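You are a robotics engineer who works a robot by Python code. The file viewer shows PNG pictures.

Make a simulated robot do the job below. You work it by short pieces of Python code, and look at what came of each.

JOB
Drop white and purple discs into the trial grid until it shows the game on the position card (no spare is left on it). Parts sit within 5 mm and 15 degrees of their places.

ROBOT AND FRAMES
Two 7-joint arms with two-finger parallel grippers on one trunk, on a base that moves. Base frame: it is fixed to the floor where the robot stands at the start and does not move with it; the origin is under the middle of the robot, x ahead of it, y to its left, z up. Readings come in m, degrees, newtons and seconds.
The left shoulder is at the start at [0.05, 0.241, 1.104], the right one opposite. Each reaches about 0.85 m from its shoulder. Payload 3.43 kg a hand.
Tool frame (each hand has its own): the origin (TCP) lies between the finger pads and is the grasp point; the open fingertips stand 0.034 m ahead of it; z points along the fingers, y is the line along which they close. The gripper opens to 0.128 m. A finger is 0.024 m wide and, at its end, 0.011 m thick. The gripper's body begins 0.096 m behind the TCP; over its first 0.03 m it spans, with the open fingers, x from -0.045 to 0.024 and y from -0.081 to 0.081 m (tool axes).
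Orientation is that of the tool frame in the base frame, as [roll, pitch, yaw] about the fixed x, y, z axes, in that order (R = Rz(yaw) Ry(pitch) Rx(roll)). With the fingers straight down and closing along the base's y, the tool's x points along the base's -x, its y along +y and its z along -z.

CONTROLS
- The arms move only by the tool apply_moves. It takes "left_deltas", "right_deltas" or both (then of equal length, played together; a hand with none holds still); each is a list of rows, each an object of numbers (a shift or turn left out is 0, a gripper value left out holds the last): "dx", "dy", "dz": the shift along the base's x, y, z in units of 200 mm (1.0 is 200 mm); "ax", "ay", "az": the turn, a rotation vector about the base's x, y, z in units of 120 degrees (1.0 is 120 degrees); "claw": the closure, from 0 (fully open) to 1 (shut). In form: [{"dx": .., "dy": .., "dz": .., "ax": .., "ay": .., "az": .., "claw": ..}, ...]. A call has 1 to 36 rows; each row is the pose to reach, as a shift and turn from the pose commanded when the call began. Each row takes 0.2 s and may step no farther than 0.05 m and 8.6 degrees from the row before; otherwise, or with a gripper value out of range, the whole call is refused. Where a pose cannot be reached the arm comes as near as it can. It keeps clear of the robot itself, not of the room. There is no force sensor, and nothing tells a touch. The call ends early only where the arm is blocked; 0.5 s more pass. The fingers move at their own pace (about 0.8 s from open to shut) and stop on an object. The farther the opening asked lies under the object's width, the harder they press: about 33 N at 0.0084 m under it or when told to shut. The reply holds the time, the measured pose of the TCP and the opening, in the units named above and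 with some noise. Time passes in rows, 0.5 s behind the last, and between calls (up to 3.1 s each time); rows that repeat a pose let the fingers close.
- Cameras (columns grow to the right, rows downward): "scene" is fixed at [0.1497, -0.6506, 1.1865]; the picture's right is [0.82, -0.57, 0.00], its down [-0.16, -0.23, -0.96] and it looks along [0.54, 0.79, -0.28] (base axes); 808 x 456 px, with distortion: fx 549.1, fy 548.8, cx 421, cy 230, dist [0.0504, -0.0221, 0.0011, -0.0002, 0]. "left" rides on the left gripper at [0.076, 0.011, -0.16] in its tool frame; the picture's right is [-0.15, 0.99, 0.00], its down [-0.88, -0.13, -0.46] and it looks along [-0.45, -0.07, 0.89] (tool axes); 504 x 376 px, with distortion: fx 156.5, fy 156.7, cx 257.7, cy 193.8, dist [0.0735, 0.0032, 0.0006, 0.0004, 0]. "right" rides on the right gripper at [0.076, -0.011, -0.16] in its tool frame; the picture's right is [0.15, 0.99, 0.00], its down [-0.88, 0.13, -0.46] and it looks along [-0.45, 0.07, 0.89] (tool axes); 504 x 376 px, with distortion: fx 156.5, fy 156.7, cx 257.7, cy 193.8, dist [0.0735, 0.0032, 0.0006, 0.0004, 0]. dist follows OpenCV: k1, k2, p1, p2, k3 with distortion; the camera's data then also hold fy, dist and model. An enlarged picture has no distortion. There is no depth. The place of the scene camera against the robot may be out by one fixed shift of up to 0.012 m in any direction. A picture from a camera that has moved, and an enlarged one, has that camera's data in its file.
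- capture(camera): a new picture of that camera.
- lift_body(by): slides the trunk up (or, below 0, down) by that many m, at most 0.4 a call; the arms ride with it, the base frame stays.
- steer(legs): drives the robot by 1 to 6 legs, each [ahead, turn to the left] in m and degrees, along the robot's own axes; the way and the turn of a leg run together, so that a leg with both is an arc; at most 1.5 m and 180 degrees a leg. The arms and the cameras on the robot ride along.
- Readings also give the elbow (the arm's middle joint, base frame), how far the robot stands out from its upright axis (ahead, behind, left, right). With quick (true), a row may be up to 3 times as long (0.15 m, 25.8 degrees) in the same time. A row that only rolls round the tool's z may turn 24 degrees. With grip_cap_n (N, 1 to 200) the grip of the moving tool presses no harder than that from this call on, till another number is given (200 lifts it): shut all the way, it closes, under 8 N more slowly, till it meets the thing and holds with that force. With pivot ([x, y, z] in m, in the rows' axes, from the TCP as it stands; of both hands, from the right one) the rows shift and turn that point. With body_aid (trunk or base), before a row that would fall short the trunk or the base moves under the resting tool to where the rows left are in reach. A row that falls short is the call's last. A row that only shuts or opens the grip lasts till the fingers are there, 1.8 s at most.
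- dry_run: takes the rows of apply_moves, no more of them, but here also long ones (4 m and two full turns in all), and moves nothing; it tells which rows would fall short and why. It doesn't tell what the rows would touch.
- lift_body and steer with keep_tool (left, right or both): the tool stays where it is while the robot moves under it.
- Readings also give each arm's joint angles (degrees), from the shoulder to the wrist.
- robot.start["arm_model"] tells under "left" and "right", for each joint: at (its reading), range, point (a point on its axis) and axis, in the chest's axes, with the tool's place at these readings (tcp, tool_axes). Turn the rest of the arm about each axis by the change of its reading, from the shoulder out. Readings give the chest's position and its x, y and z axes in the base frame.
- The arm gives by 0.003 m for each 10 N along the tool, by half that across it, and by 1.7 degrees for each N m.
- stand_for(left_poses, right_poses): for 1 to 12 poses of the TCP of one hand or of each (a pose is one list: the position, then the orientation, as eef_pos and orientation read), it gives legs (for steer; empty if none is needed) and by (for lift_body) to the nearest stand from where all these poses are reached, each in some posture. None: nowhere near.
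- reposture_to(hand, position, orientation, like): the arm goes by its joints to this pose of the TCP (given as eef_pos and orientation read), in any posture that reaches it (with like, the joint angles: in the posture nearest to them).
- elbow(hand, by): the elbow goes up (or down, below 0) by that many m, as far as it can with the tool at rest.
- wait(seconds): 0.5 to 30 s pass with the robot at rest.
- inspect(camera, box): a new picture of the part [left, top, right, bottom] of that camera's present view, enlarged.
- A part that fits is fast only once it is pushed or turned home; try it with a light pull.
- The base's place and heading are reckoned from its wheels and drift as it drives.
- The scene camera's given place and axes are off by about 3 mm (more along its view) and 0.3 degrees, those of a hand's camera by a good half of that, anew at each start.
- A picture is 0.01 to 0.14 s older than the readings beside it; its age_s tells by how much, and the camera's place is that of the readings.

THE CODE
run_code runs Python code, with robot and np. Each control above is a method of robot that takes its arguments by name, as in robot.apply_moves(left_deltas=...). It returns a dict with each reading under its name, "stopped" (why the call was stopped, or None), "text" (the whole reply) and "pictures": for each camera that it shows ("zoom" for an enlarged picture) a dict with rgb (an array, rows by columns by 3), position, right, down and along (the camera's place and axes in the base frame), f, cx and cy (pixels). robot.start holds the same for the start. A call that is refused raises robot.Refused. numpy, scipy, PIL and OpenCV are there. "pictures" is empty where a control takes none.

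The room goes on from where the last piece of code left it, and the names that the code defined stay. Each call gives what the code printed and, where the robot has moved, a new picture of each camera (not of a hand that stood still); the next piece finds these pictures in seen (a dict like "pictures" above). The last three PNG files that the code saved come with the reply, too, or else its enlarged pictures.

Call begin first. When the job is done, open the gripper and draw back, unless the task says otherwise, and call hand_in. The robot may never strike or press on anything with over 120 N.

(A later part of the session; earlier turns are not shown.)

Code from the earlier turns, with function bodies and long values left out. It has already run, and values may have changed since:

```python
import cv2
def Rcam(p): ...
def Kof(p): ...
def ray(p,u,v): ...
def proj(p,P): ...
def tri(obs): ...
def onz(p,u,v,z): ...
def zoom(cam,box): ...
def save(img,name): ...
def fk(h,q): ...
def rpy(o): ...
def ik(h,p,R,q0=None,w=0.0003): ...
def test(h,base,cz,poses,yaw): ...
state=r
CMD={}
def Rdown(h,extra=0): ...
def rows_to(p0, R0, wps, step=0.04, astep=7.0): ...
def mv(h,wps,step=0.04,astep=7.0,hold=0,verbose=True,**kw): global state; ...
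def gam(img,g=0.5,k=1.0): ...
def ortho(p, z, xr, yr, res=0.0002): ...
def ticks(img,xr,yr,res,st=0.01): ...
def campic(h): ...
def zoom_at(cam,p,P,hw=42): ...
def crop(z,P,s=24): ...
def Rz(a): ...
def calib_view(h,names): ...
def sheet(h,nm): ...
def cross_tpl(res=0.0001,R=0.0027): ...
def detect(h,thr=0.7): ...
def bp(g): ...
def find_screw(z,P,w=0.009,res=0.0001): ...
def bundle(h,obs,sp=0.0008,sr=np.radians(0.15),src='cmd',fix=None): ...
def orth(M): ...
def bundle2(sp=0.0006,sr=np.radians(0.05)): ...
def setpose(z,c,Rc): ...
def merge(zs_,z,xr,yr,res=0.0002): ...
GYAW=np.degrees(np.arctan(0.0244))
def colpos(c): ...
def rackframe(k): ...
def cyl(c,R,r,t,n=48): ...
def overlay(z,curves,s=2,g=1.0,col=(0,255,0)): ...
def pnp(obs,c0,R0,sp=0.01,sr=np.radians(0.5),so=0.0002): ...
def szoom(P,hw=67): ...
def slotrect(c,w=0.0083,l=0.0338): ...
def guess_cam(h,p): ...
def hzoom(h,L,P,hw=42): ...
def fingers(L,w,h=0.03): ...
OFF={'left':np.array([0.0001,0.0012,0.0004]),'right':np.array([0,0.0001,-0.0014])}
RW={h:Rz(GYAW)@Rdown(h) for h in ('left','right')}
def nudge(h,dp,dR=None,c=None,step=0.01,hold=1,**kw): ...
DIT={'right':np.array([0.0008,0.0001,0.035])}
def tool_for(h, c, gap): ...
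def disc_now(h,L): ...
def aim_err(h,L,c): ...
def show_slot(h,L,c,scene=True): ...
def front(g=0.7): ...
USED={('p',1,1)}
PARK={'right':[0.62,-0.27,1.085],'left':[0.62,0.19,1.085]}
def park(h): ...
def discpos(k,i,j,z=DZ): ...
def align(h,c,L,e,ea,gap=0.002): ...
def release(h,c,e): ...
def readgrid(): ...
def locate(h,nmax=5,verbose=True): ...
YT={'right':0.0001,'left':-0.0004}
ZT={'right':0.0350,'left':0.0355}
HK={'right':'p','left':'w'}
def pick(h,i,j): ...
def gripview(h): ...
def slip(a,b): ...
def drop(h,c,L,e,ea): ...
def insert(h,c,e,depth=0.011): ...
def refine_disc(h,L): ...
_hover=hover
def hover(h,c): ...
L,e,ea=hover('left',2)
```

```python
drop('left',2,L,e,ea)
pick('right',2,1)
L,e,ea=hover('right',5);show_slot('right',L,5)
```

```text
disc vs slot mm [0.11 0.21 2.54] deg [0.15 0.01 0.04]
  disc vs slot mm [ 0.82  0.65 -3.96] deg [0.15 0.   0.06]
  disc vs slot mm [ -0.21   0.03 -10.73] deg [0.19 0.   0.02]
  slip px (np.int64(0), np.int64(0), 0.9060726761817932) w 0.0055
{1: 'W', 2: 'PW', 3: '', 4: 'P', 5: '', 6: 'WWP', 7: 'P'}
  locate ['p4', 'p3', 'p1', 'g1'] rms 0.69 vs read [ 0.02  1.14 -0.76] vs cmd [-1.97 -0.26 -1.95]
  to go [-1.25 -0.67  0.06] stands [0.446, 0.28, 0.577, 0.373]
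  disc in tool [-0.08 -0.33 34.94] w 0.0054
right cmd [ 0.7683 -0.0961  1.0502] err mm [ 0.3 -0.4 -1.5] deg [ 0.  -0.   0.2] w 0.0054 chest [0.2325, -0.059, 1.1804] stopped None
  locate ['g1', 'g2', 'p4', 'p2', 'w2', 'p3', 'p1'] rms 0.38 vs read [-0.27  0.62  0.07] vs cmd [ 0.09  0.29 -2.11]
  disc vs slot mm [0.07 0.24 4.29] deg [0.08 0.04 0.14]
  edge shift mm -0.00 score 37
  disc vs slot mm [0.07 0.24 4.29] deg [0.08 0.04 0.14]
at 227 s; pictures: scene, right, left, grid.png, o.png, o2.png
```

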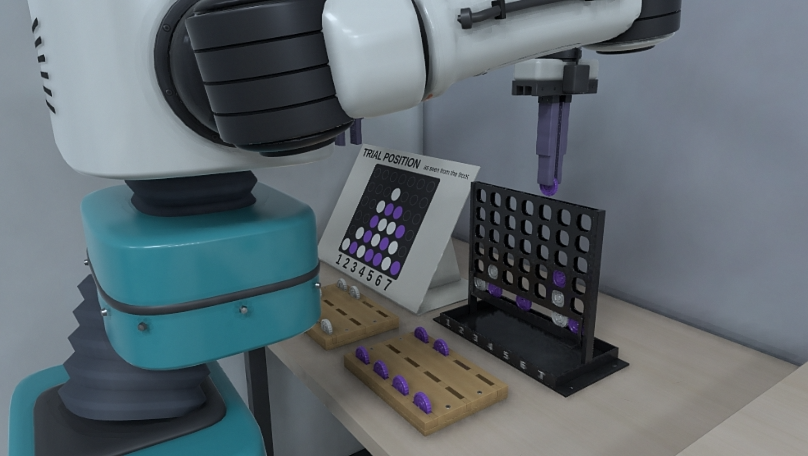

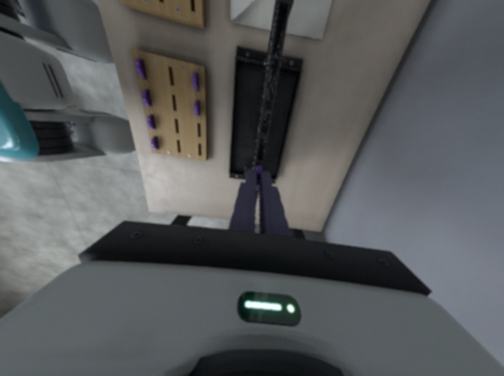

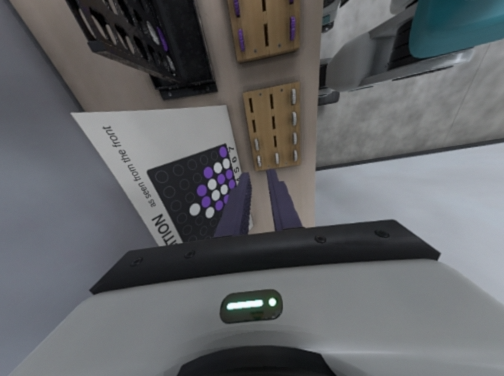

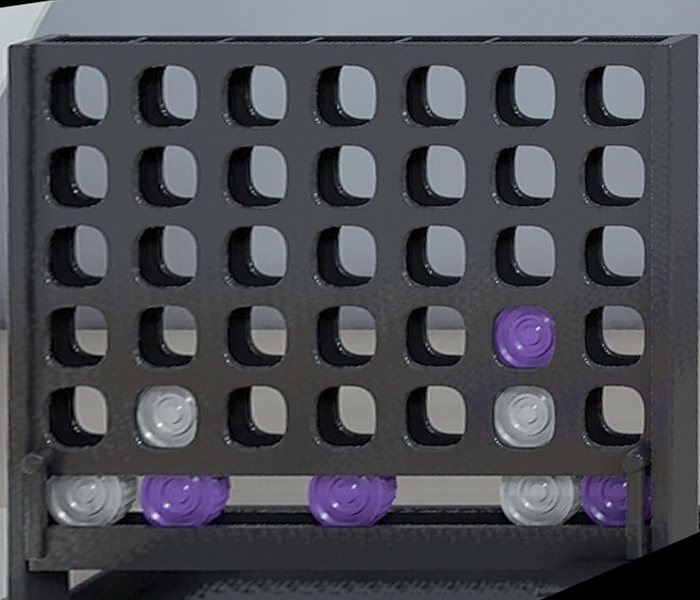

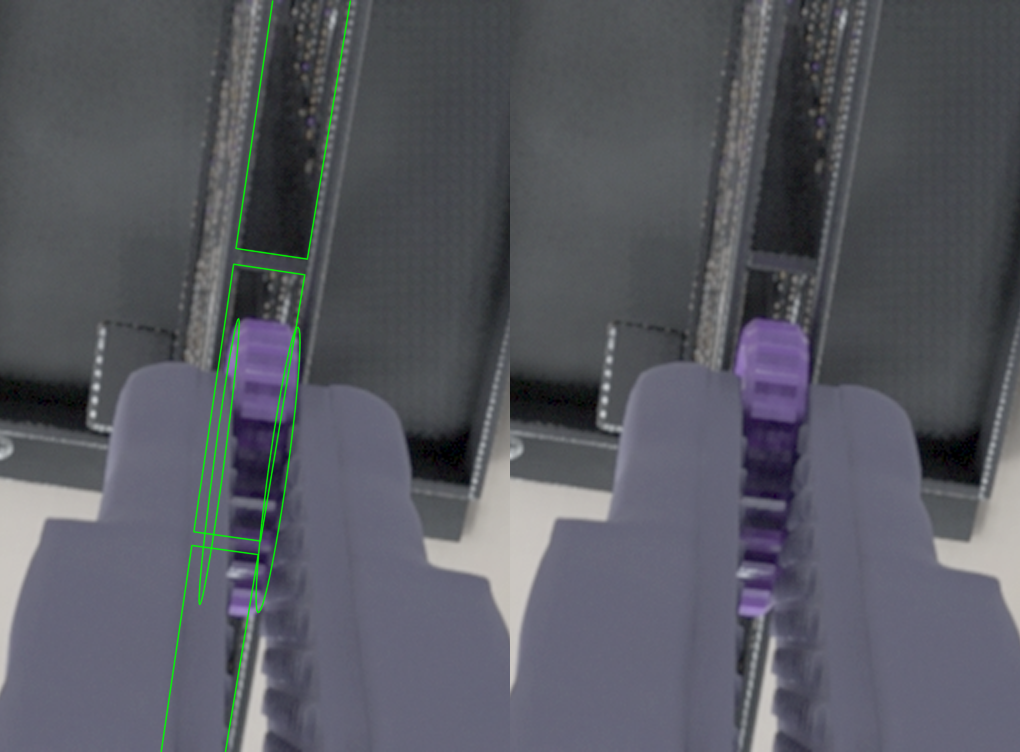

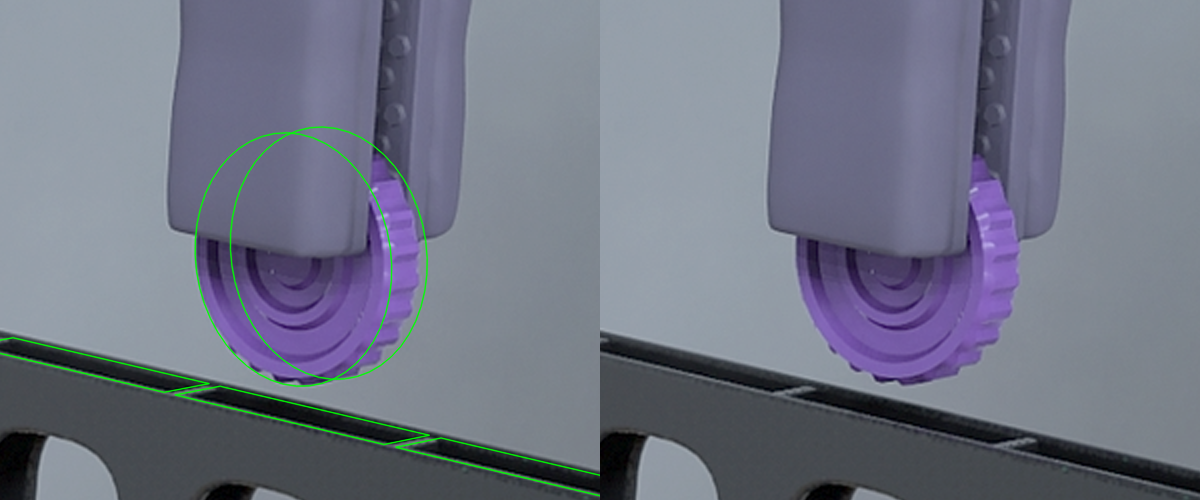

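```python
drop('right',5,L,e,ea)
pick('left',2,2)
L,e,ea=hover('left',3);show_slot('left',L,3)
```

```text
disc vs slot mm [0.08 0.43 2.43] deg [0.07 0.06 0.14]
  disc vs slot mm [-0.04 -1.   -3.58] deg [ 0.09 -0.    0.11]
  disc vs slot mm [ 0.34  0.48 -9.93] deg [0.07 0.02 0.15]
  slip px (np.int64(3), np.int64(1), 0.8340661525726318) w 0.0054
{1: 'W', 2: 'PW', 3: '', 4: 'P', 5: 'P', 6: 'WWP', 7: 'P'}
  locate ['w2', 'w1', 'w3', 'g1', 'g2'] rms 0.48 vs read [ 0.72 -0.14 -0.21] vs cmd [-0.78  1.88 -0.97]
  to go [-1.05  0.58 -0.97] stands [0.454, 0.28, 0.576, 0.581]
  disc in tool [ 0.09 -0.4  35.55] w 0.0055
left cmd [ 0.7661 -0.0259  1.0491] err mm [0.3 1.3 0.5] deg [0.2 0.  0. ] w 0.0055 chest [0.2332, -0.0593, 1.1742] stopped None
  locate ['g3', 'g4', 'p2', 'p4', 'p1', 'p3', 'w2', 'w1'] rms 0.57 vs read [ 0.43  0.03 -0.21] vs cmd [ 0.47  2.38 -0.2 ]
  disc vs slot mm [0.38 1.27 4.4 ] deg [0.16 0.04 0.03]
  edge shift mm 0.40 score 125
  disc vs slot mm [0.38 0.87 4.4 ] deg [0.16 0.04 0.03]
at 245 s; pictures: scene, right, left, grid.png, o.png, o2.png
```

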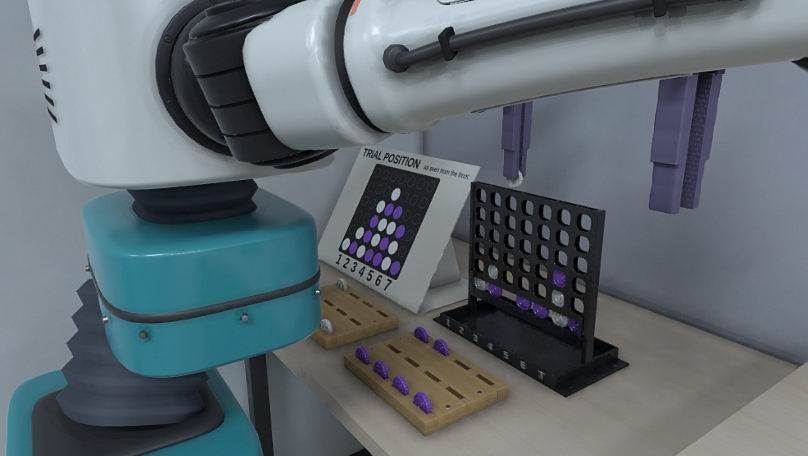

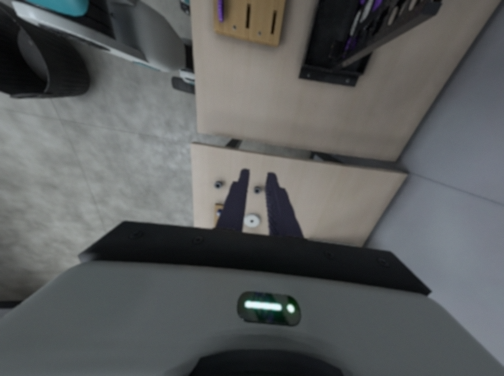

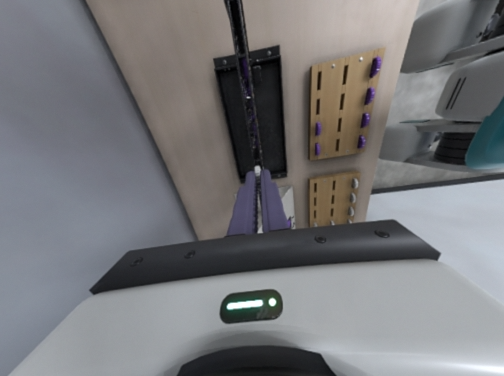

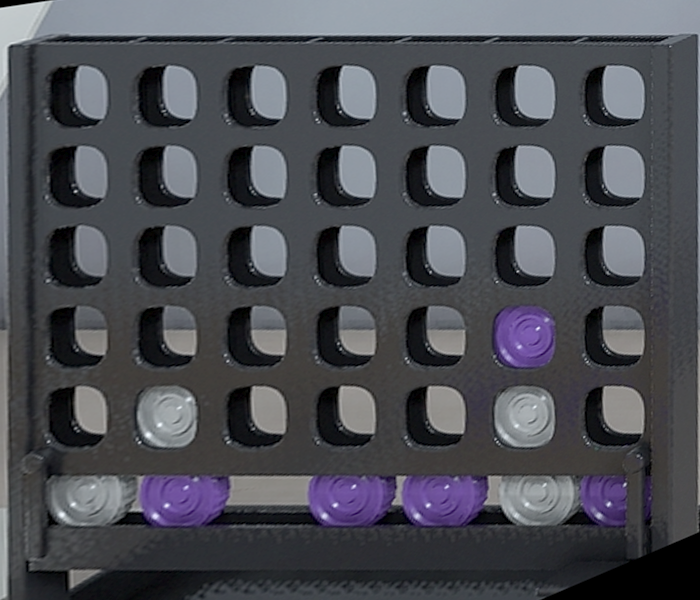

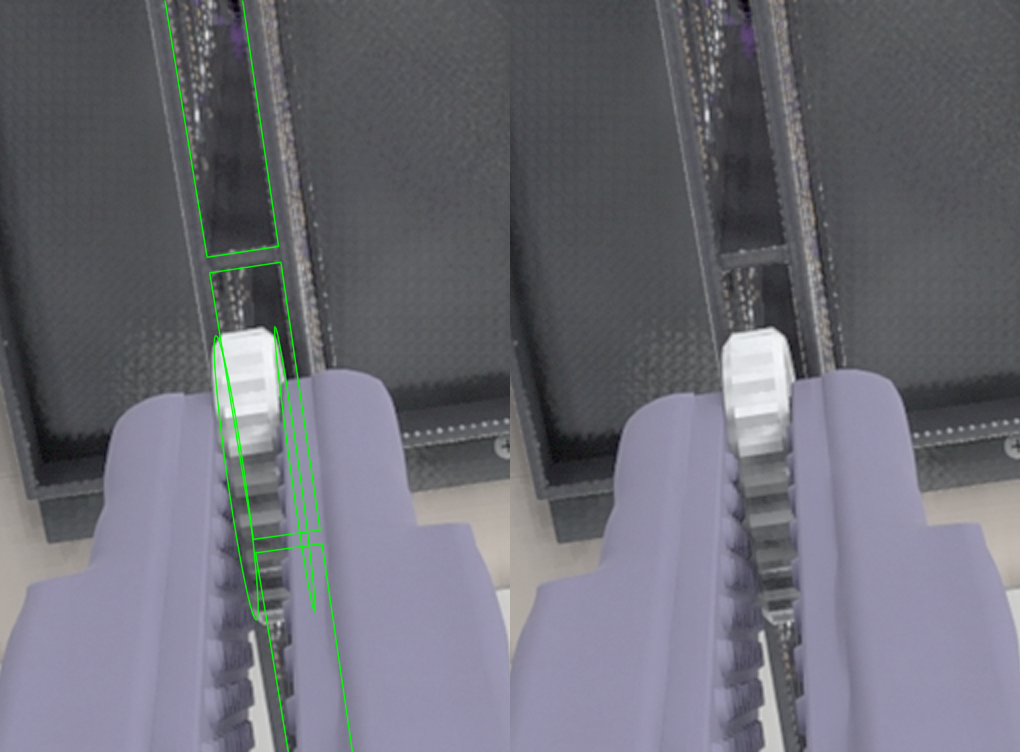

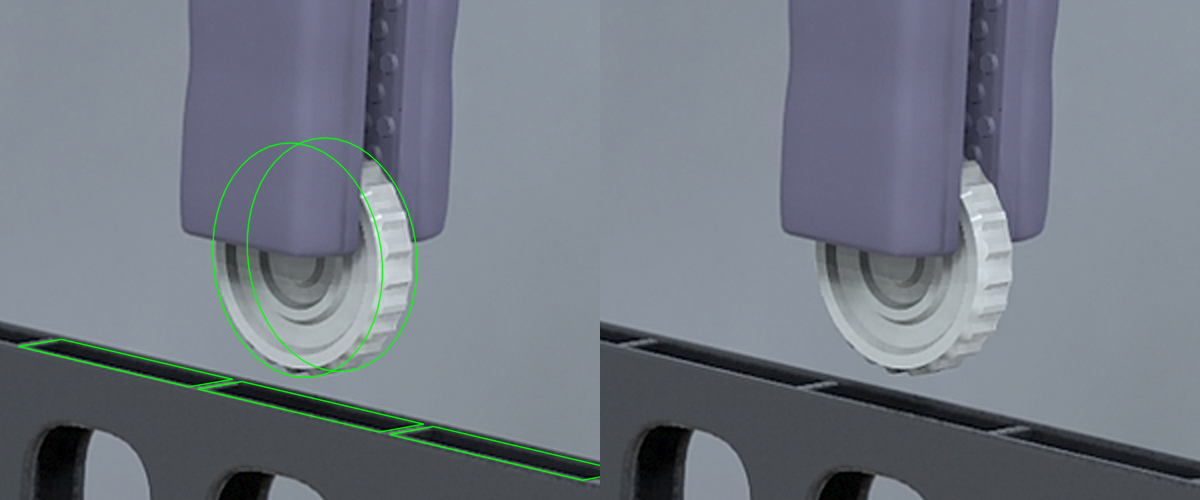

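```python
drop('left',3,L,e,ea)
pick('right',2,2)
L,e,ea=hover('right',3);show_slot('right',L,3)
```

```text
disc vs slot mm [ 1.24 -0.    2.32] deg [0.21 0.05 0.  ]
  disc vs slot mm [-0.49 -0.02  2.42] deg [ 0.17 -0.06  0.05]
  disc vs slot mm [-0.73 -0.82  1.42] deg [0.17 0.01 0.06]
  disc vs slot mm [-0.25 -0.11  1.29] deg [0.19 0.01 0.01]
  disc vs slot mm [ 0.03  0.15 -2.21] deg [ 0.13 -0.01  0.06]
  disc vs slot mm [ -0.69  -0.13 -11.69] deg [ 0.19 -0.07  0.01]
  slip px (np.int64(0), np.int64(0), 0.9058443307876587) w 0.0055
  disc vs slot mm [ -0.68  -0.32 -11.71] deg [ 0.19 -0.08 -0.01]
  disc vs slot mm [ -0.88  -0.54 -10.7 ] deg [ 0.15 -0.02  0.01]
{1: 'W', 2: 'PW', 3: 'W', 4: 'P', 5: 'P', 6: 'WWP', 7: 'P'}
  locate ['p4', 'p3', 'w2', 'g1'] rms 0.65 vs read [-0.28  0.55 -0.52] vs cmd [-0.1   1.03 -1.45]
  to go [-0.94  0.55  0.03] stands [0.444, 0.28, 0.575, 0.325]
  disc in tool [ 0.27 -0.31 35.43] w 0.0055
right cmd [ 0.7665 -0.0251  1.0507] err mm [ 0.3 -1.2 -0.4] deg [ 0.01 -0.2   0.2 ] w 0.0055 chest [0.2327, -0.0596, 1.1756] stopped None
  locate ['g1', 'g2', 'p4', 'w2', 'p3', 'w1', 'p2', 'p1'] rms 0.47 vs read [ 0.29  0.25 -0.6 ] vs cmd [ 0.89 -0.58 -1.74]
  disc vs slot mm [ 0.91 -0.65  4.66] deg [ 0.08 -0.05  0.16]
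  edge shift mm -0.30 score 38
  disc vs slot mm [ 0.91 -0.95  4.66] deg [ 0.08 -0.05  0.16]
at 267 s; pictures: scene, right, left, grid.png, o.png, o2.png
```

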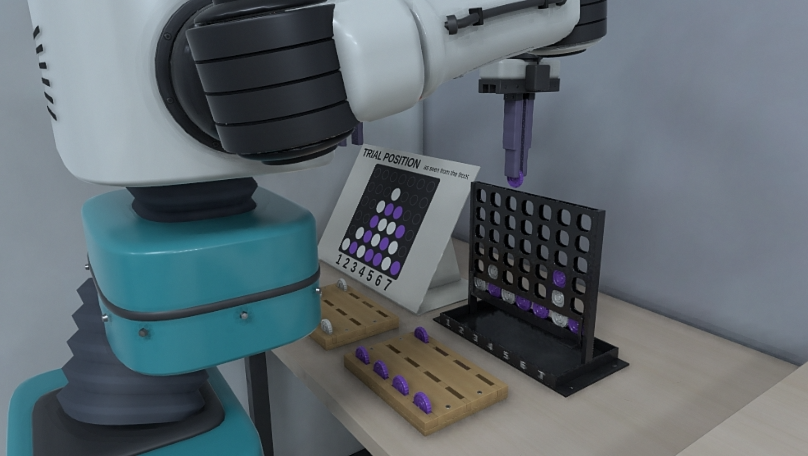

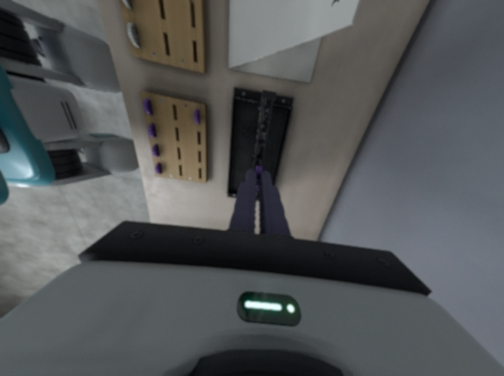

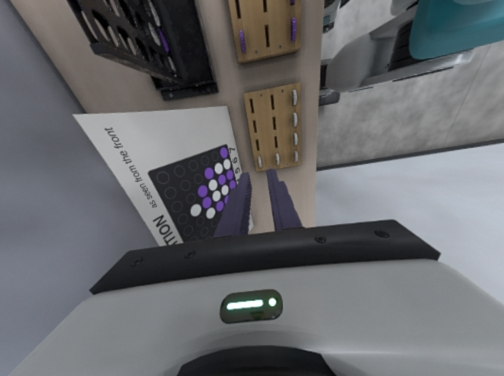

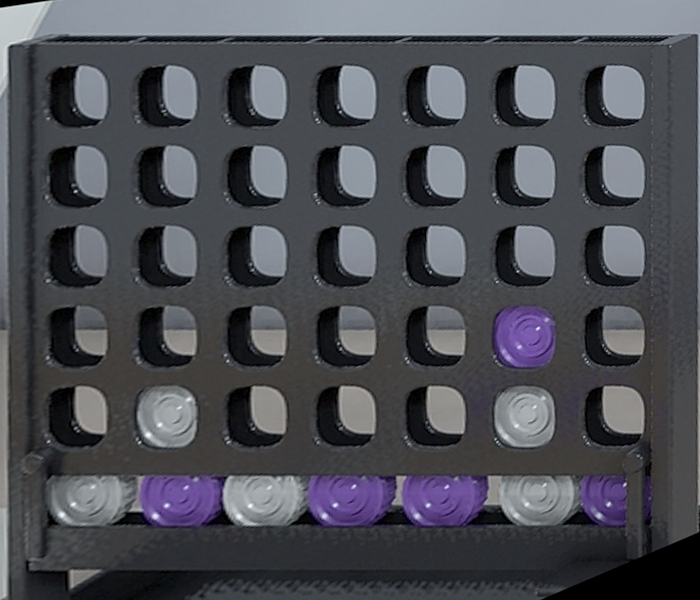

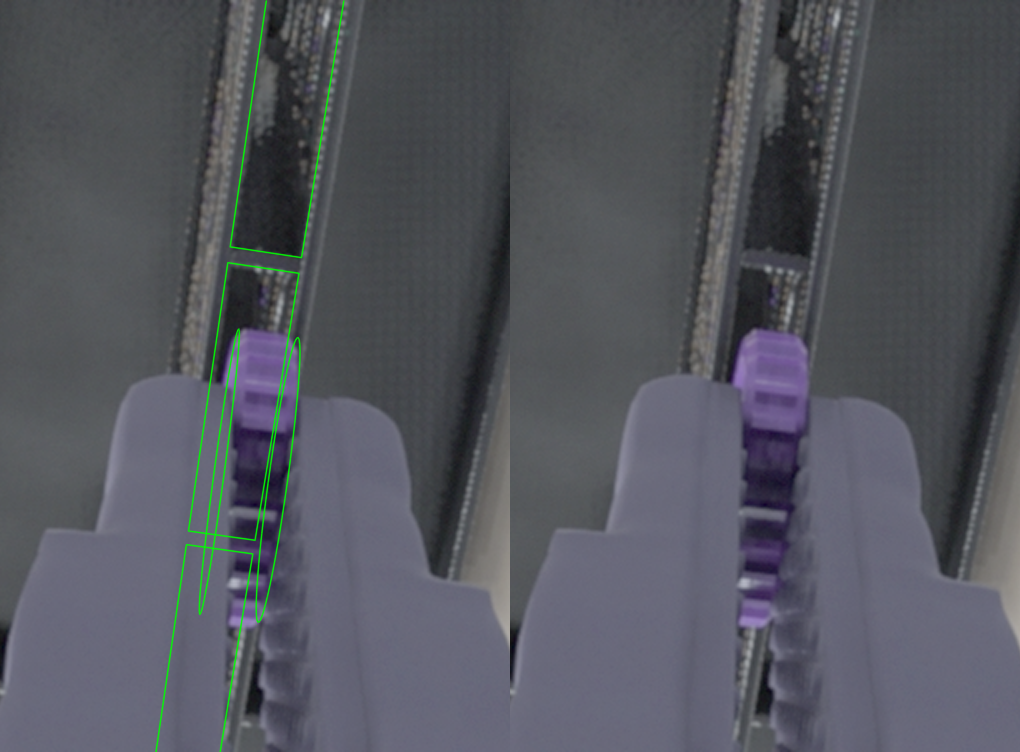

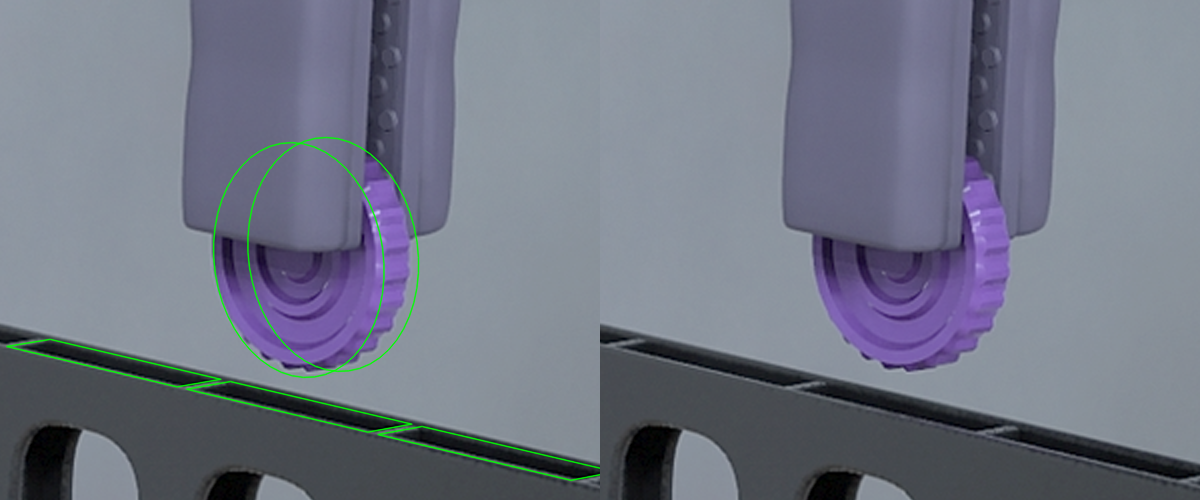

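```python
drop('right',3,L,e,ea)
pick('left',0,0)
L,e,ea=hover('left',4);show_slot('left',L,4)
```

```text
disc vs slot mm [ 0.17 -0.43  2.52] deg [ 0.06 -0.02  0.16]
  disc vs slot mm [ 0.54  1.51 -3.98] deg [0.06 0.04 0.16]
  disc vs slot mm [ -0.19   0.67 -10.34] deg [ 0.05 -0.09  0.16]
  slip px (np.int64(4), np.int64(1), 0.833713710308075) w 0.0055
{1: 'W', 2: 'PW', 3: 'WP', 4: 'P', 5: 'P', 6: 'WWP', 7: 'P'}
Traceback (most recent call last):
  File "code46", line 3, in <module>
    pick('left',0,0)
    ~~~~^^^^^^^^^^^^
  File "code35", line 33, in pick
    assert t.startswith('every row'),t
           ~~~~~~~~~~~~^^^^^^^^^^^^^
AssertionError: left hand would fall short: row 5, 6 (row 5: joint 4 at its end (1 is at the shoulder); short by 0.011 m and 0.0 degrees; another posture of the arm reaches the last pose; with body_aid the robot looks for a place from which the rows are in reach)
at 274 s; pictures: scene, right, grid.png
```

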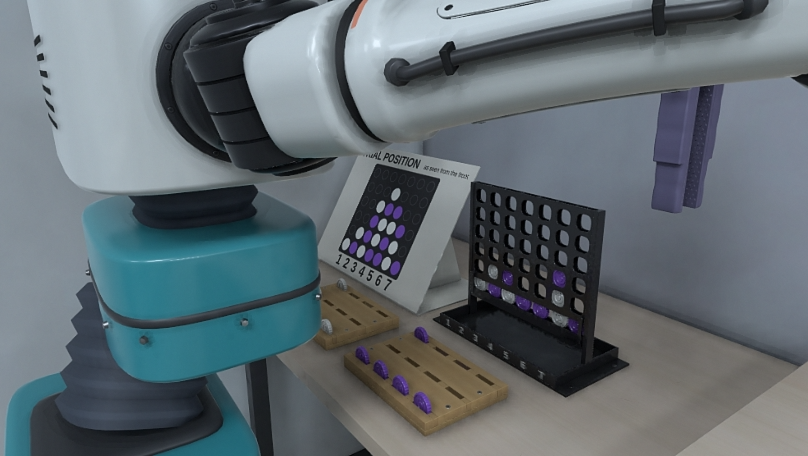

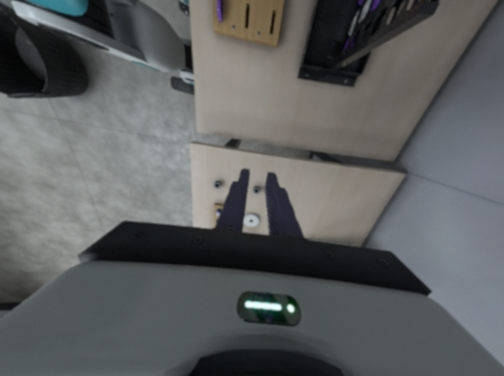

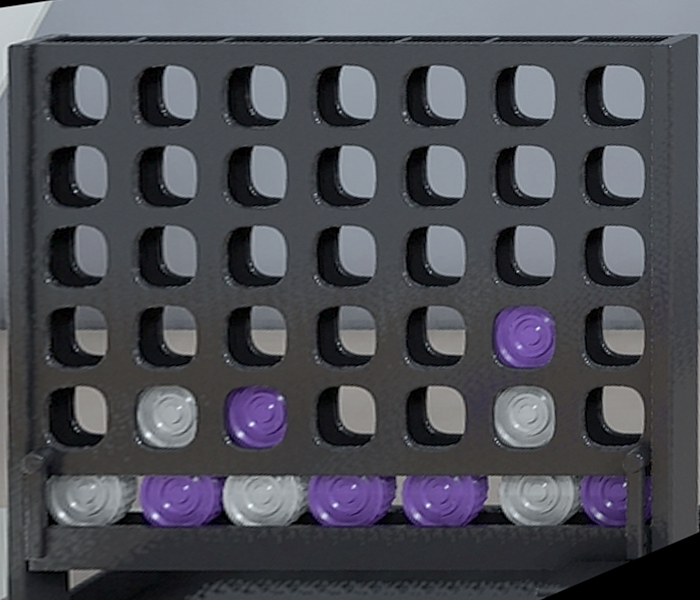

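```python
print(state['text'])
for h,k,js in (('left','w',(0,1,2,3)),('right','p',(0,1,2,3))):
  for j in js:
    d=discpos(k,0,j);tgt=d-RW[h]@np.array([0,YT[h],ZT[h]])
    wps=[([0.56,d[1],0.95],RW[h],0.83),([0.55,d[1],0.85],RW[h],0.83),([d[0],d[1],0.835],RW[h],0.83),(tgt,None,None),([d[0],d[1],0.84],None,None),([0.56,d[1],0.88],None,None)]
    print(h,j,robot.dry_run(**{h+'_deltas':rows_to(*CMD[h],wps)[0]})['text'])
```

```text
clock: 274.5
left_eef_pos: [0.6018, 0.2209, 1.0864]
left_orientation: [-180.0, 0.1, -88.6]
left_width: 0.0217
left_joint angles: [125.6, 63.1, -101.7, 116.8, -66.7, 100.9, -34.1]
left_elbow: [0.4135, 0.4484, 1.2564]
right_eef_pos: [0.6209, -0.3814, 1.092]
right_orientation: [179.8, -0.2, 91.7]
right_width: 0.0215
right_joint angles: [108.3, 65.6, -81.9, 110.1, -73.6, 110.0, -43.8]
right_elbow: [0.4201, -0.5762, 1.2201]
right joints allow a turn about the tool's z of: [220.0, -130.0]
trunk travel left (down, up): [-0.344, 0.057]
robot x, y, heading: [0.2332, -0.0586, -0.4]
stands out: [0.455, 0.28, 0.574, 0.58]
chest position: [0.2325, -0.0599, 1.1695]
chest axes: [[1.0, -0.0036, -0.0001], [0.0036, 1.0, -0.0001], [0.0001, 0.0001, 1.0]]
left 0 every row is in reach
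left 1 every row is in reach
left 2 every row is in reach
left 3 every row is in reach
right 0 every row is in reach
right 1 every row is in reach
right 2 every row is in reach
right 3 every row is in reach
at 274 s; pictures: scene
```

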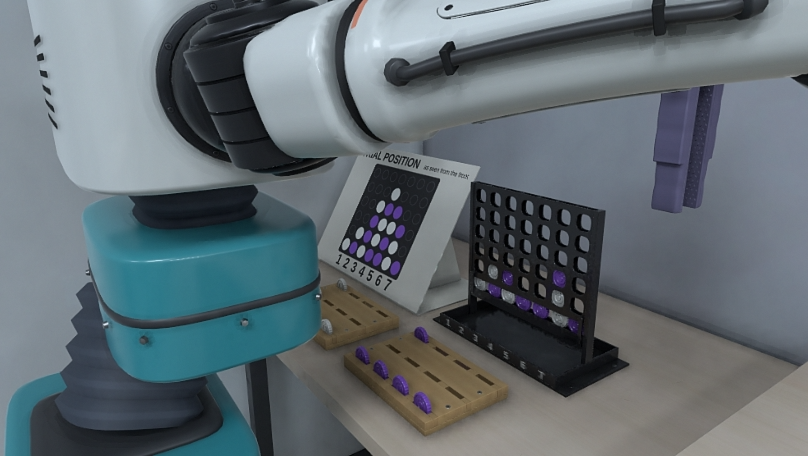

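```python
r=robot.lift_body(by=0.02,keep_tool='both');state=r;print(r['chest position'],r['stopped'])
for h in ('left','right'):
    print(h,(np.array(r[h+'_eef_pos'])-CMD[h][0])*1000)
    mv(h,[(CMD[h][0]+[0,0,0.001],None,None)])
def pick(h,i,j):
    k=HK[h];assert (k,i,j) not in USED
    d=discpos(k,i,j);tgt=d-RW[h]@np.array([0,YT[h],ZT[h]])
    if i>0: wps=[([d[0],d[1],0.95],RW[h],0.83),([d[0],d[1],0.85],RW[h],0.83)]
    else: wps=[([0.57,d[1],0.95],RW[h],0.83),([0.55,d[1],0.86],RW[h],0.83),([d[0],d[1],0.838],RW[h],0.83)]
    wps+=[(tgt+[0,0,0.022]-OFF[h],None,None)]
    t=robot.dry_run(**{h+'_deltas':rows_to(*CMD[h],wps+[(tgt,None,None)])[0]})['text']
    assert t.startswith('every row'),t
    mv(h,wps,hold=2,verbose=False)
    L=locate(h);assert np.linalg.norm(tgt+[0,0,0.022]-L['p'])<0.005
    nudge(h,tgt-L['p'],step=0.008,hold=1,verbose=False)
    L=locate(h,verbose=False);e=tgt-L['p'];print('  to go',np.round(e*1000,2),'stands',state['stands out'],'q',state[h+'_joint angles'])
    assert np.linalg.norm(e)<0.003
    if np.abs(e).max()>0.0004: nudge(h,e*(np.abs(e)>0.0003),hold=0,verbose=False)
    nudge(h,[0,0,0],c=1.0,hold=5,grip_cap_n=15,verbose=False)
    L=locate(h,verbose=False);x=L['R'].T@(d-L['p']);print('  disc in tool',np.round(x*1000,2),'w',state[h+'_width'])
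    assert 0.004<state[h+'_width']<0.008
    x[1]=YT[h];DIT[h]=x;USED.add((k,i,j))
    p=CMD[h][0]
    up=[(p+[0,0,0.008],None,None),(p+[0,0,0.016],None,None),(p+[0,0,0.028],None,None),(p+[0,0,0.044],None,None)]
    up+=[(p+[0,0,0.10],None,None)] if i>0 else [(p+[0.04,0,0.06],None,None),(p+[0.075,0,0.10],None,None)]
    mv(h,up,verbose=False)
    assert 0.004<state[h+'_width']<0.008
pick('left',0,0)
L,e,ea=hover('left',4);show_slot('left',L,4)
```

```text
[0.2333, -0.0594, 1.1939] None
left [ 2.4  1.2 -0.3]
left cmd [0.6   0.22  1.086] err mm [-0.4  2.1  0.1] deg [0.2 0.  0. ] w 0.0217 chest [0.2334, -0.0594, 1.1938] stopped None
right [ 1.7 -0.9  0.1]
right cmd [ 0.62  -0.38   1.091] err mm [ 2.2 -0.2  0.9] deg [ 0.1 -0.1  0.1] w 0.0215 chest [0.2334, -0.0593, 1.1938] stopped None
  locate ['p3', 'w1', 'p4', 'w2', 'g1'] rms 0.56 vs read [ 0.01 -0.43 -0.13] vs cmd [ 1.75  2.38 -0.45]
  to go [ 0.64  0.81 -0.79] stands [0.455, 0.28, 0.525, 0.583] q [87.1, 46.5, -126.3, 135.2, -120.7, 65.9, 7.8]
  disc in tool [ 0.28 -0.24 35.21] w 0.0057
left cmd [ 0.767  -0.0613  1.0487] err mm [0.7 1.6 0.7] deg [0.1 0.  0. ] w 0.0057 chest [0.2347, -0.0597, 1.1925] stopped None
  locate ['g3', 'g4', 'p2', 'p1', 'p4', 'p3', 'w2', 'w1'] rms 0.47 vs read [-0.88  0.41 -0.15] vs cmd [-0.51  1.92  0.57]
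  disc vs slot mm [-0.57  0.8   5.17] deg [ 0.11 -0.03 -0.  ]
  edge shift mm 0.30 score 136
  disc vs slot mm [-0.57  0.5   5.17] deg [ 0.11 -0.03 -0.  ]
at 288 s; pictures: scene, left, o.png, o2.png
```

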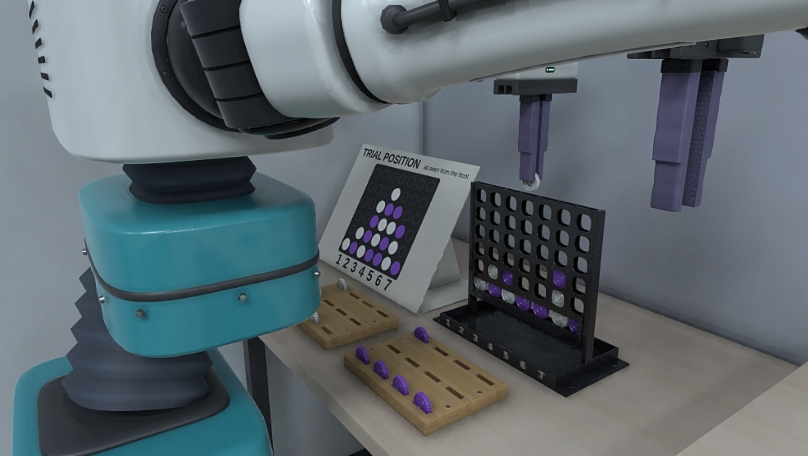

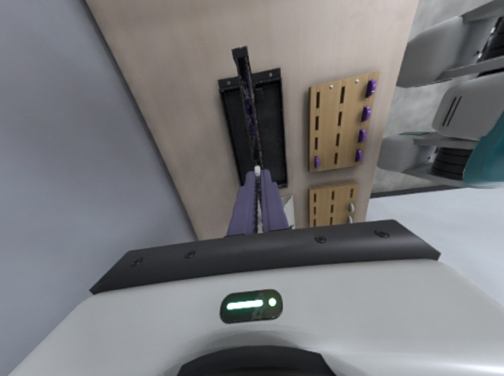

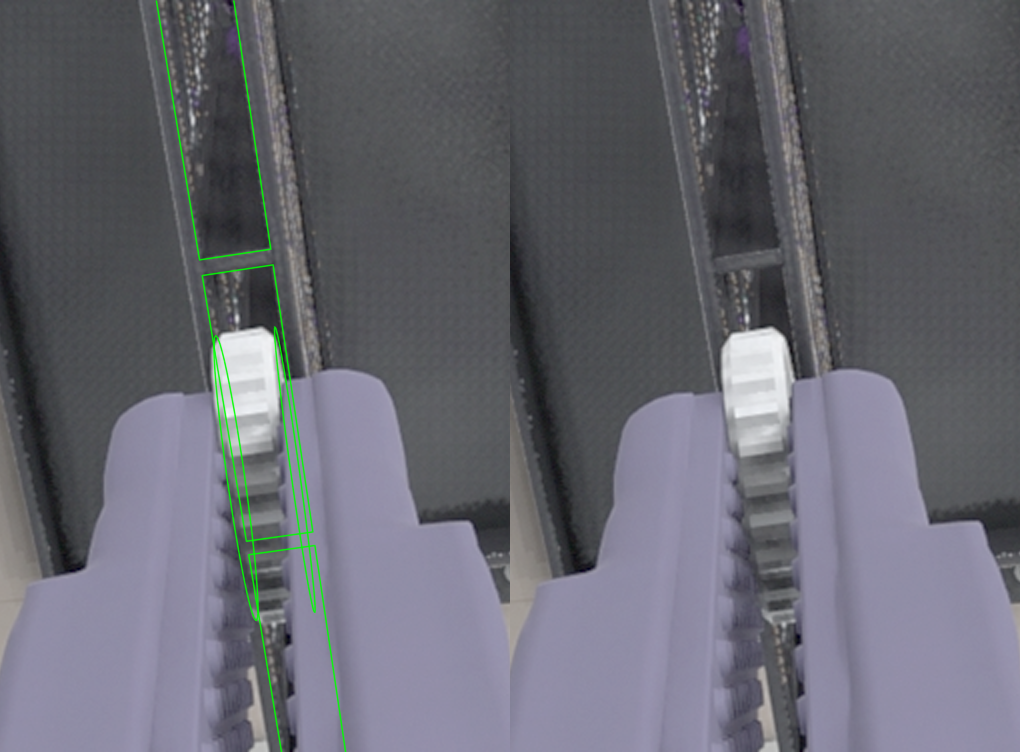

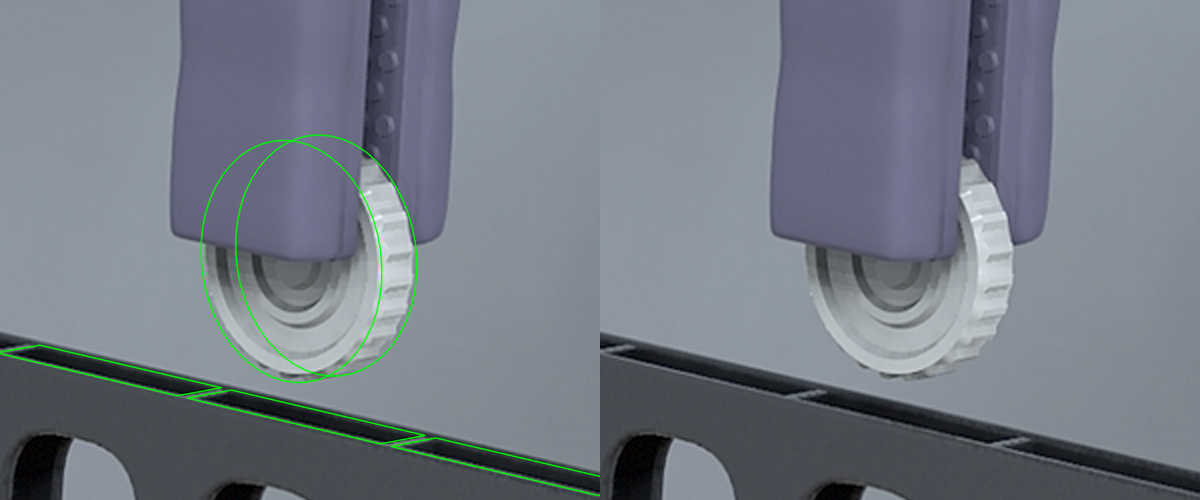

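```python
drop('left',4,L,e,ea)
pick('right',2,3)
L,e,ea=hover('right',3);show_slot('right',L,3)
```

```text
disc vs slot mm [ 0.56 -0.39  1.67] deg [ 0.16  0.08 -0.01]
  disc vs slot mm [-0.56  0.05  2.91] deg [ 0.17 -0.07 -0.02]
  disc vs slot mm [0.07 0.24 1.8 ] deg [ 0.16 -0.08 -0.01]
  disc vs slot mm [ 0.39 -0.13 -3.61] deg [ 0.23 -0.03 -0.02]
  disc vs slot mm [  0.3   -0.25 -12.2 ] deg [ 0.12  0.08 -0.02]
  slip px (np.int64(0), np.int64(0), 0.9283820986747742) w 0.0057
{1: 'W', 2: 'PW', 3: 'WP', 4: 'PW', 5: 'P', 6: 'WWP', 7: 'P'}
  locate ['w2', 'p4', 'w1', 'p3', 'g1'] rms 0.87 vs read [ 0.51  0.09 -0.76] vs cmd [1.35 1.98 1.45]
  to go [-0.38  1.47  0.74] stands [0.442, 0.28, 0.577, 0.295] q [78.3, -0.7, -105.8, 85.2, -100.8, 73.7, -2.7]
  disc in tool [-0.03 -0.07 34.96] w 0.0055
right cmd [ 0.7665 -0.0248  1.0503] err mm [ 2.3 -2.2  0.7] deg [ 0.1 -0.1  0.1] w 0.0055 chest [0.2332, -0.0602, 1.1912] stopped None
  locate ['g1', 'g2', 'p4', 'w2', 'p3', 'w1', 'p2', 'p1'] rms 0.37 vs read [ 0.4   0.6  -0.63] vs cmd [ 1.7  -0.5  -0.93]
  disc vs slot mm [ 1.7  -0.62  5.47] deg [ 0.05 -0.01  0.15]
  edge shift mm 2.04 score 36
  disc vs slot mm [1.69 1.43 5.47] deg [ 0.05 -0.01  0.15]
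at 309 s; pictures: scene, right, left, grid.png, o.png, o2.png
```

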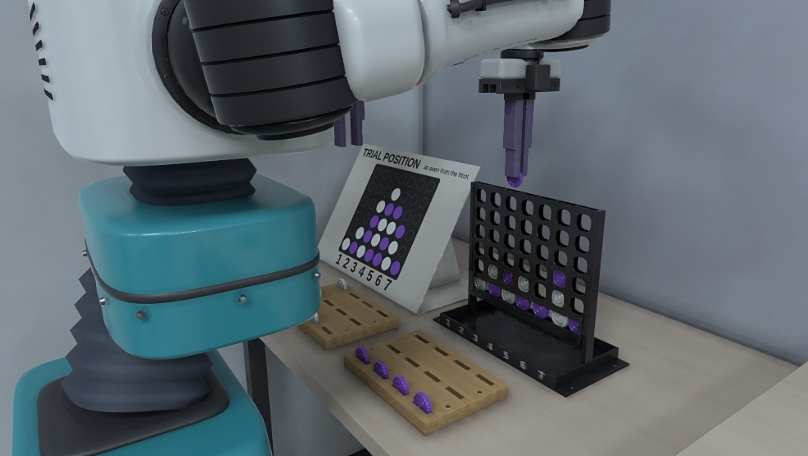

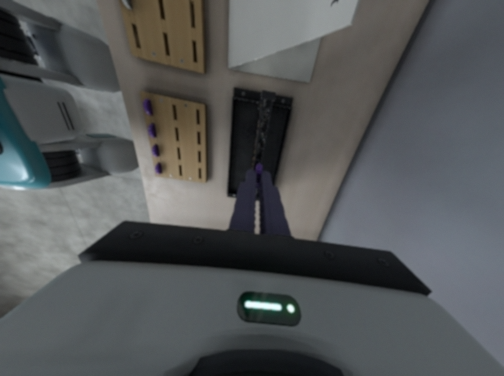

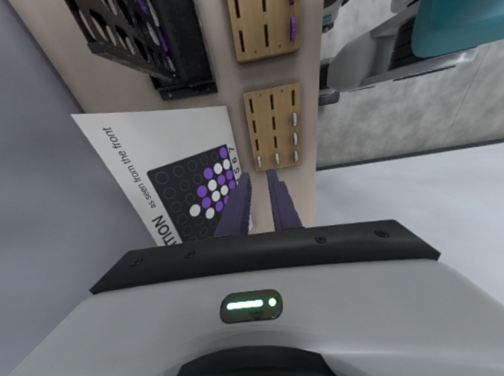

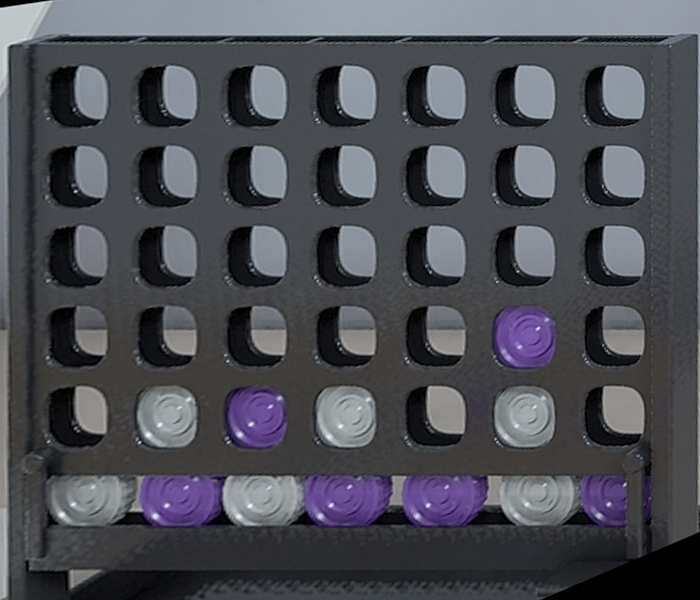

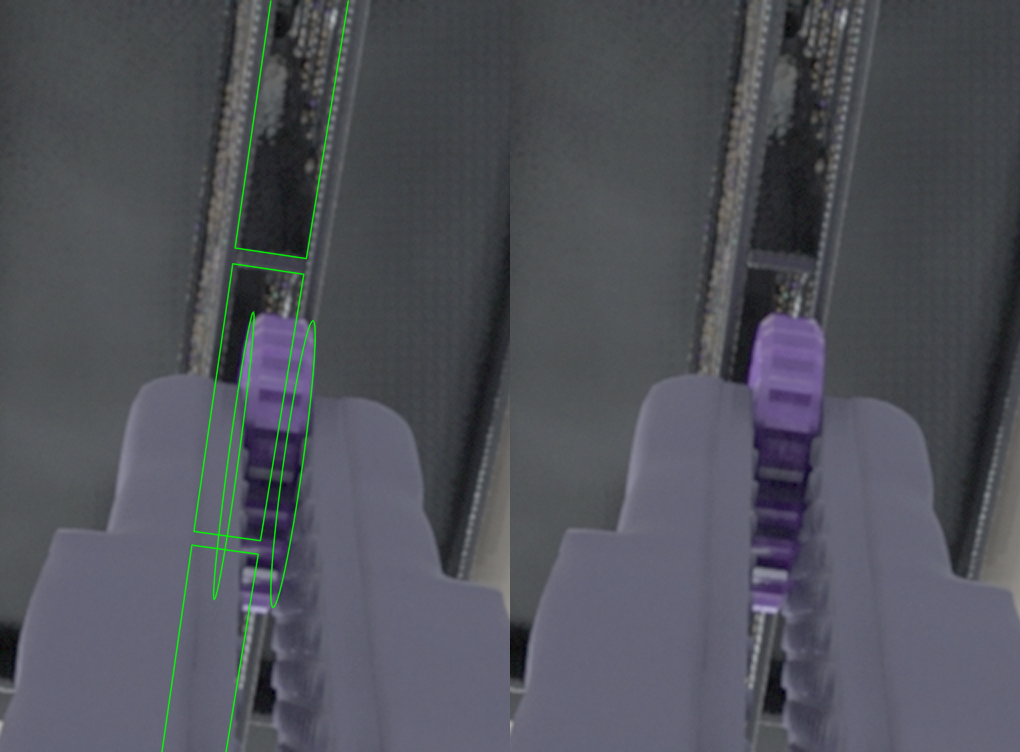

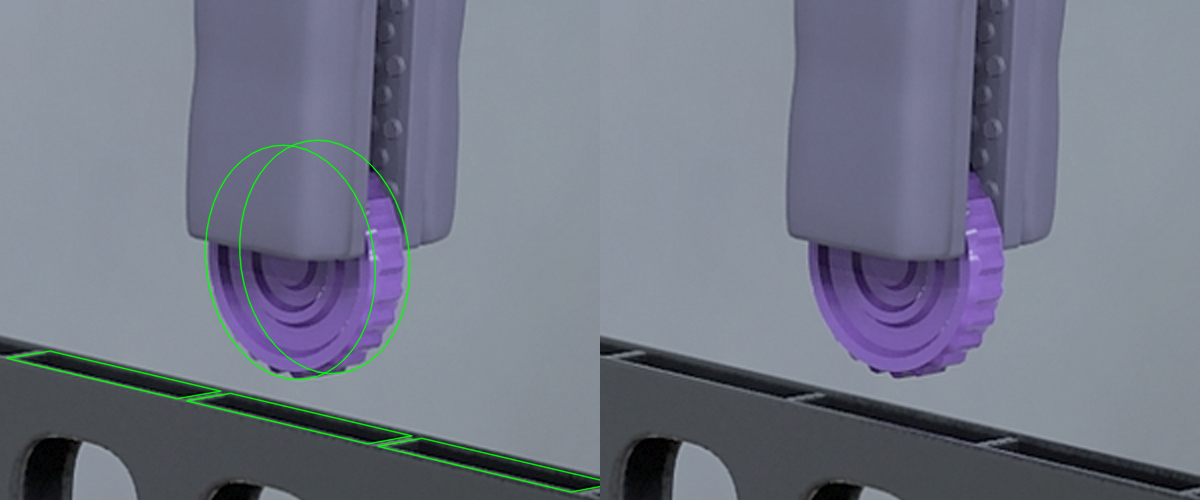

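```python
drop('right',3,L,e,ea)
OFF['right']=np.array([0.001,0.0003,-0.0005]);OFF['left']=np.array([0.0001,0.0018,0.0002])
pick('left',0,1)
L,e,ea=hover('left',3);show_slot('left',L,3)
```

```text
disc vs slot mm [0.86 0.42 3.25] deg [ 0.11 -0.12  0.14]
  disc vs slot mm [-0.47  0.97  1.91] deg [-0.   -0.1   0.22]
  disc vs slot mm [ 1.25 -0.74  1.68] deg [ 0.06 -0.03  0.1 ]
  disc vs slot mm [-0.22  0.74  1.51] deg [-0.02 -0.08  0.19]
  disc vs slot mm [-1.27 -0.31  2.82] deg [ 0.05 -0.13  0.14]
Traceback (most recent call last):
  File "code50", line 2, in <module>
    drop('right',3,L,e,ea)
    ~~~~^^^^^^^^^^^^^^^^^^
  File "code37", line 8, in drop
    L,e,ea=align(h,c,L,e,ea)
           ~~~~~^^^^^^^^^^^^
  File "code33", line 8, in align
    raise RuntimeError('no alignment')
RuntimeError: no alignment
at 311 s; pictures: scene, right, 1247_zoom.png, 1248_zoom.png, 1249_zoom.png
```

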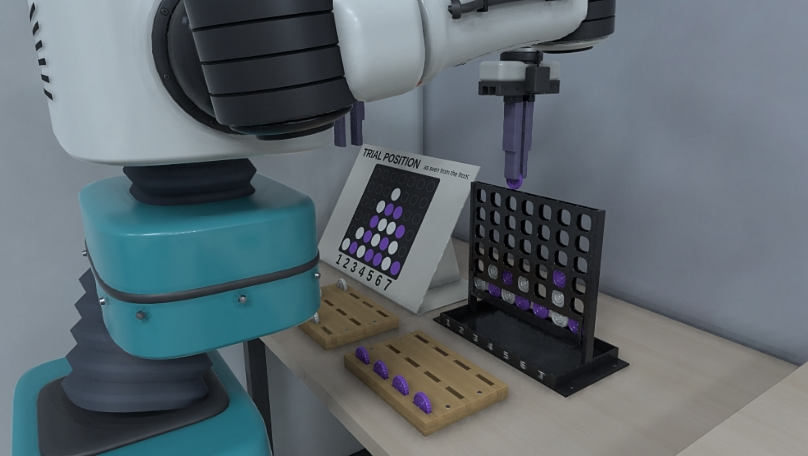

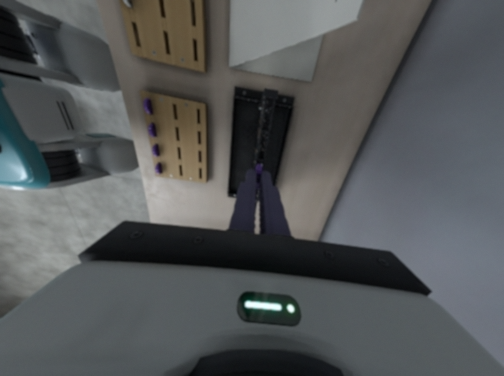

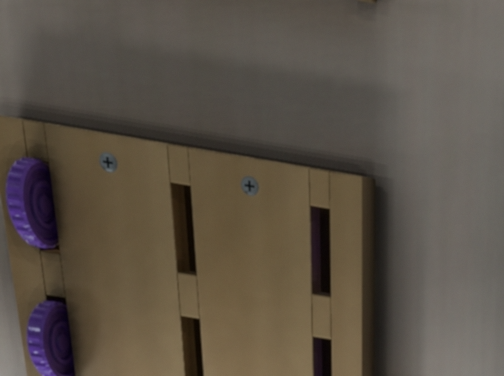

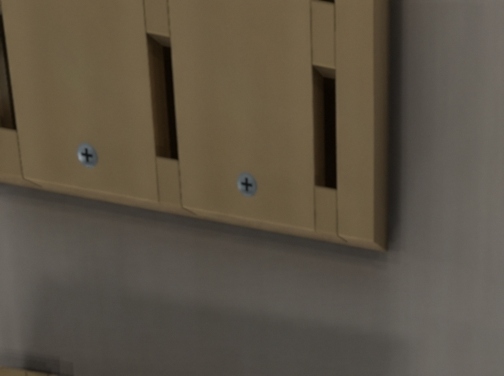

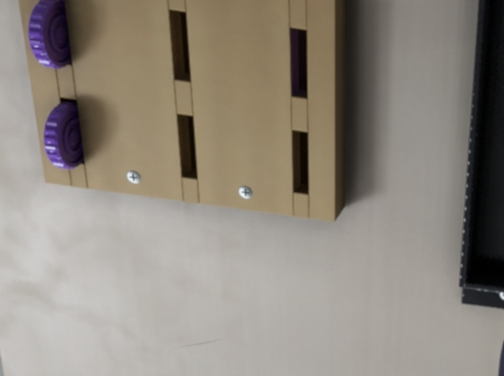

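```python
def align(h,c,L,e,ea,gap=0.002):
    for it in range(12):
        g=0.9 if it==0 else 0.55
        dp=g*(Rz(GYAW)@np.array([-e[0],-e[1],gap-e[2]]))
        nudge(h,dp,step=0.004,hold=2,verbose=False)
        L=locate(h,verbose=False);e,ea=aim_err(h,L,c)
        if abs(e[0])<0.0004 and abs(e[1])<0.0009 and L['n']>=3 and L['rms']<1.5: return L,e,ea
    raise RuntimeError('no alignment')
L=locate('right');e,ea=aim_err('right',L,3)
drop('right',3,L,e*np.array([0.6,0.6,1]),ea)
OFF['right']=np.array([0.001,0.0003,-0.0005]);OFF['left']=np.array([0.0001,0.0018,0.0002])
pick('left',0,1)
L,e,ea=hover('left',3);show_slot('left',L,3)
```

```text
locate ['g1', 'g2', 'p4', 'w2', 'p3', 'w1', 'p2', 'p1'] rms 0.68 vs read [ 0.21  0.31 -0.77] vs cmd [1.75 0.59 0.24]
  disc vs slot mm [-1.27 -0.31  2.82] deg [ 0.05 -0.13  0.14]
  disc vs slot mm [ 0.05 -0.91  1.08] deg [ 0.05 -0.05  0.15]
  disc vs slot mm [-0.93 -0.26  2.17] deg [ 0.03 -0.06  0.13]
  disc vs slot mm [-0.91 -0.19  2.14] deg [ 0.04 -0.06  0.14]
  disc vs slot mm [-0.22  0.59  2.11] deg [ 0.05 -0.05  0.16]
  disc vs slot mm [-0.33 -0.58 -3.78] deg [ 0.04 -0.11  0.15]
  disc vs slot mm [  0.47   0.34 -10.69] deg [-0.02 -0.02  0.16]
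  slip px (np.int64(4), np.int64(1), 0.8024889230728149) w 0.0055
{1: 'W', 2: 'PW', 3: 'WPP', 4: 'PW', 5: 'P', 6: 'WWP', 7: 'P'}
  locate ['w1', 'p3', 'w2', 'p4', 'g1'] rms 1.08 vs read [-0.59  0.03  0.1 ] vs cmd [-0.42  0.46 -1.  ]
  to go [-0.22 -0.32 -0.16] stands [0.456, 0.28, 0.569, 0.583] q [84.4, 60.7, -124.4, 136.3, -122.3, 66.4, -5.1]
  disc in tool [ 0.23 -0.17 36.64] w 0.0054
left cmd [ 0.7661 -0.0263  1.0503] err mm [0.1 1.3 0.7] deg [ 0.2  0.1 -0.1] w 0.0054 chest [0.2336, -0.0586, 1.1996] stopped None
  locate ['g3', 'g4', 'p2', 'p4', 'p1', 'p3', 'w2', 'w1'] rms 0.49 vs read [-0.29 -0.05 -0.45] vs cmd [-0.11  1.71 -0.02]
  disc vs slot mm [-0.22  0.06  4.77] deg [ 0.22  0.02 -0.11]
  edge shift mm 0.21 score 138
  disc vs slot mm [-0.22 -0.15  4.77] deg [ 0.22  0.02 -0.11]
at 332 s; pictures: scene, right, left, grid.png, o.png, o2.png
```

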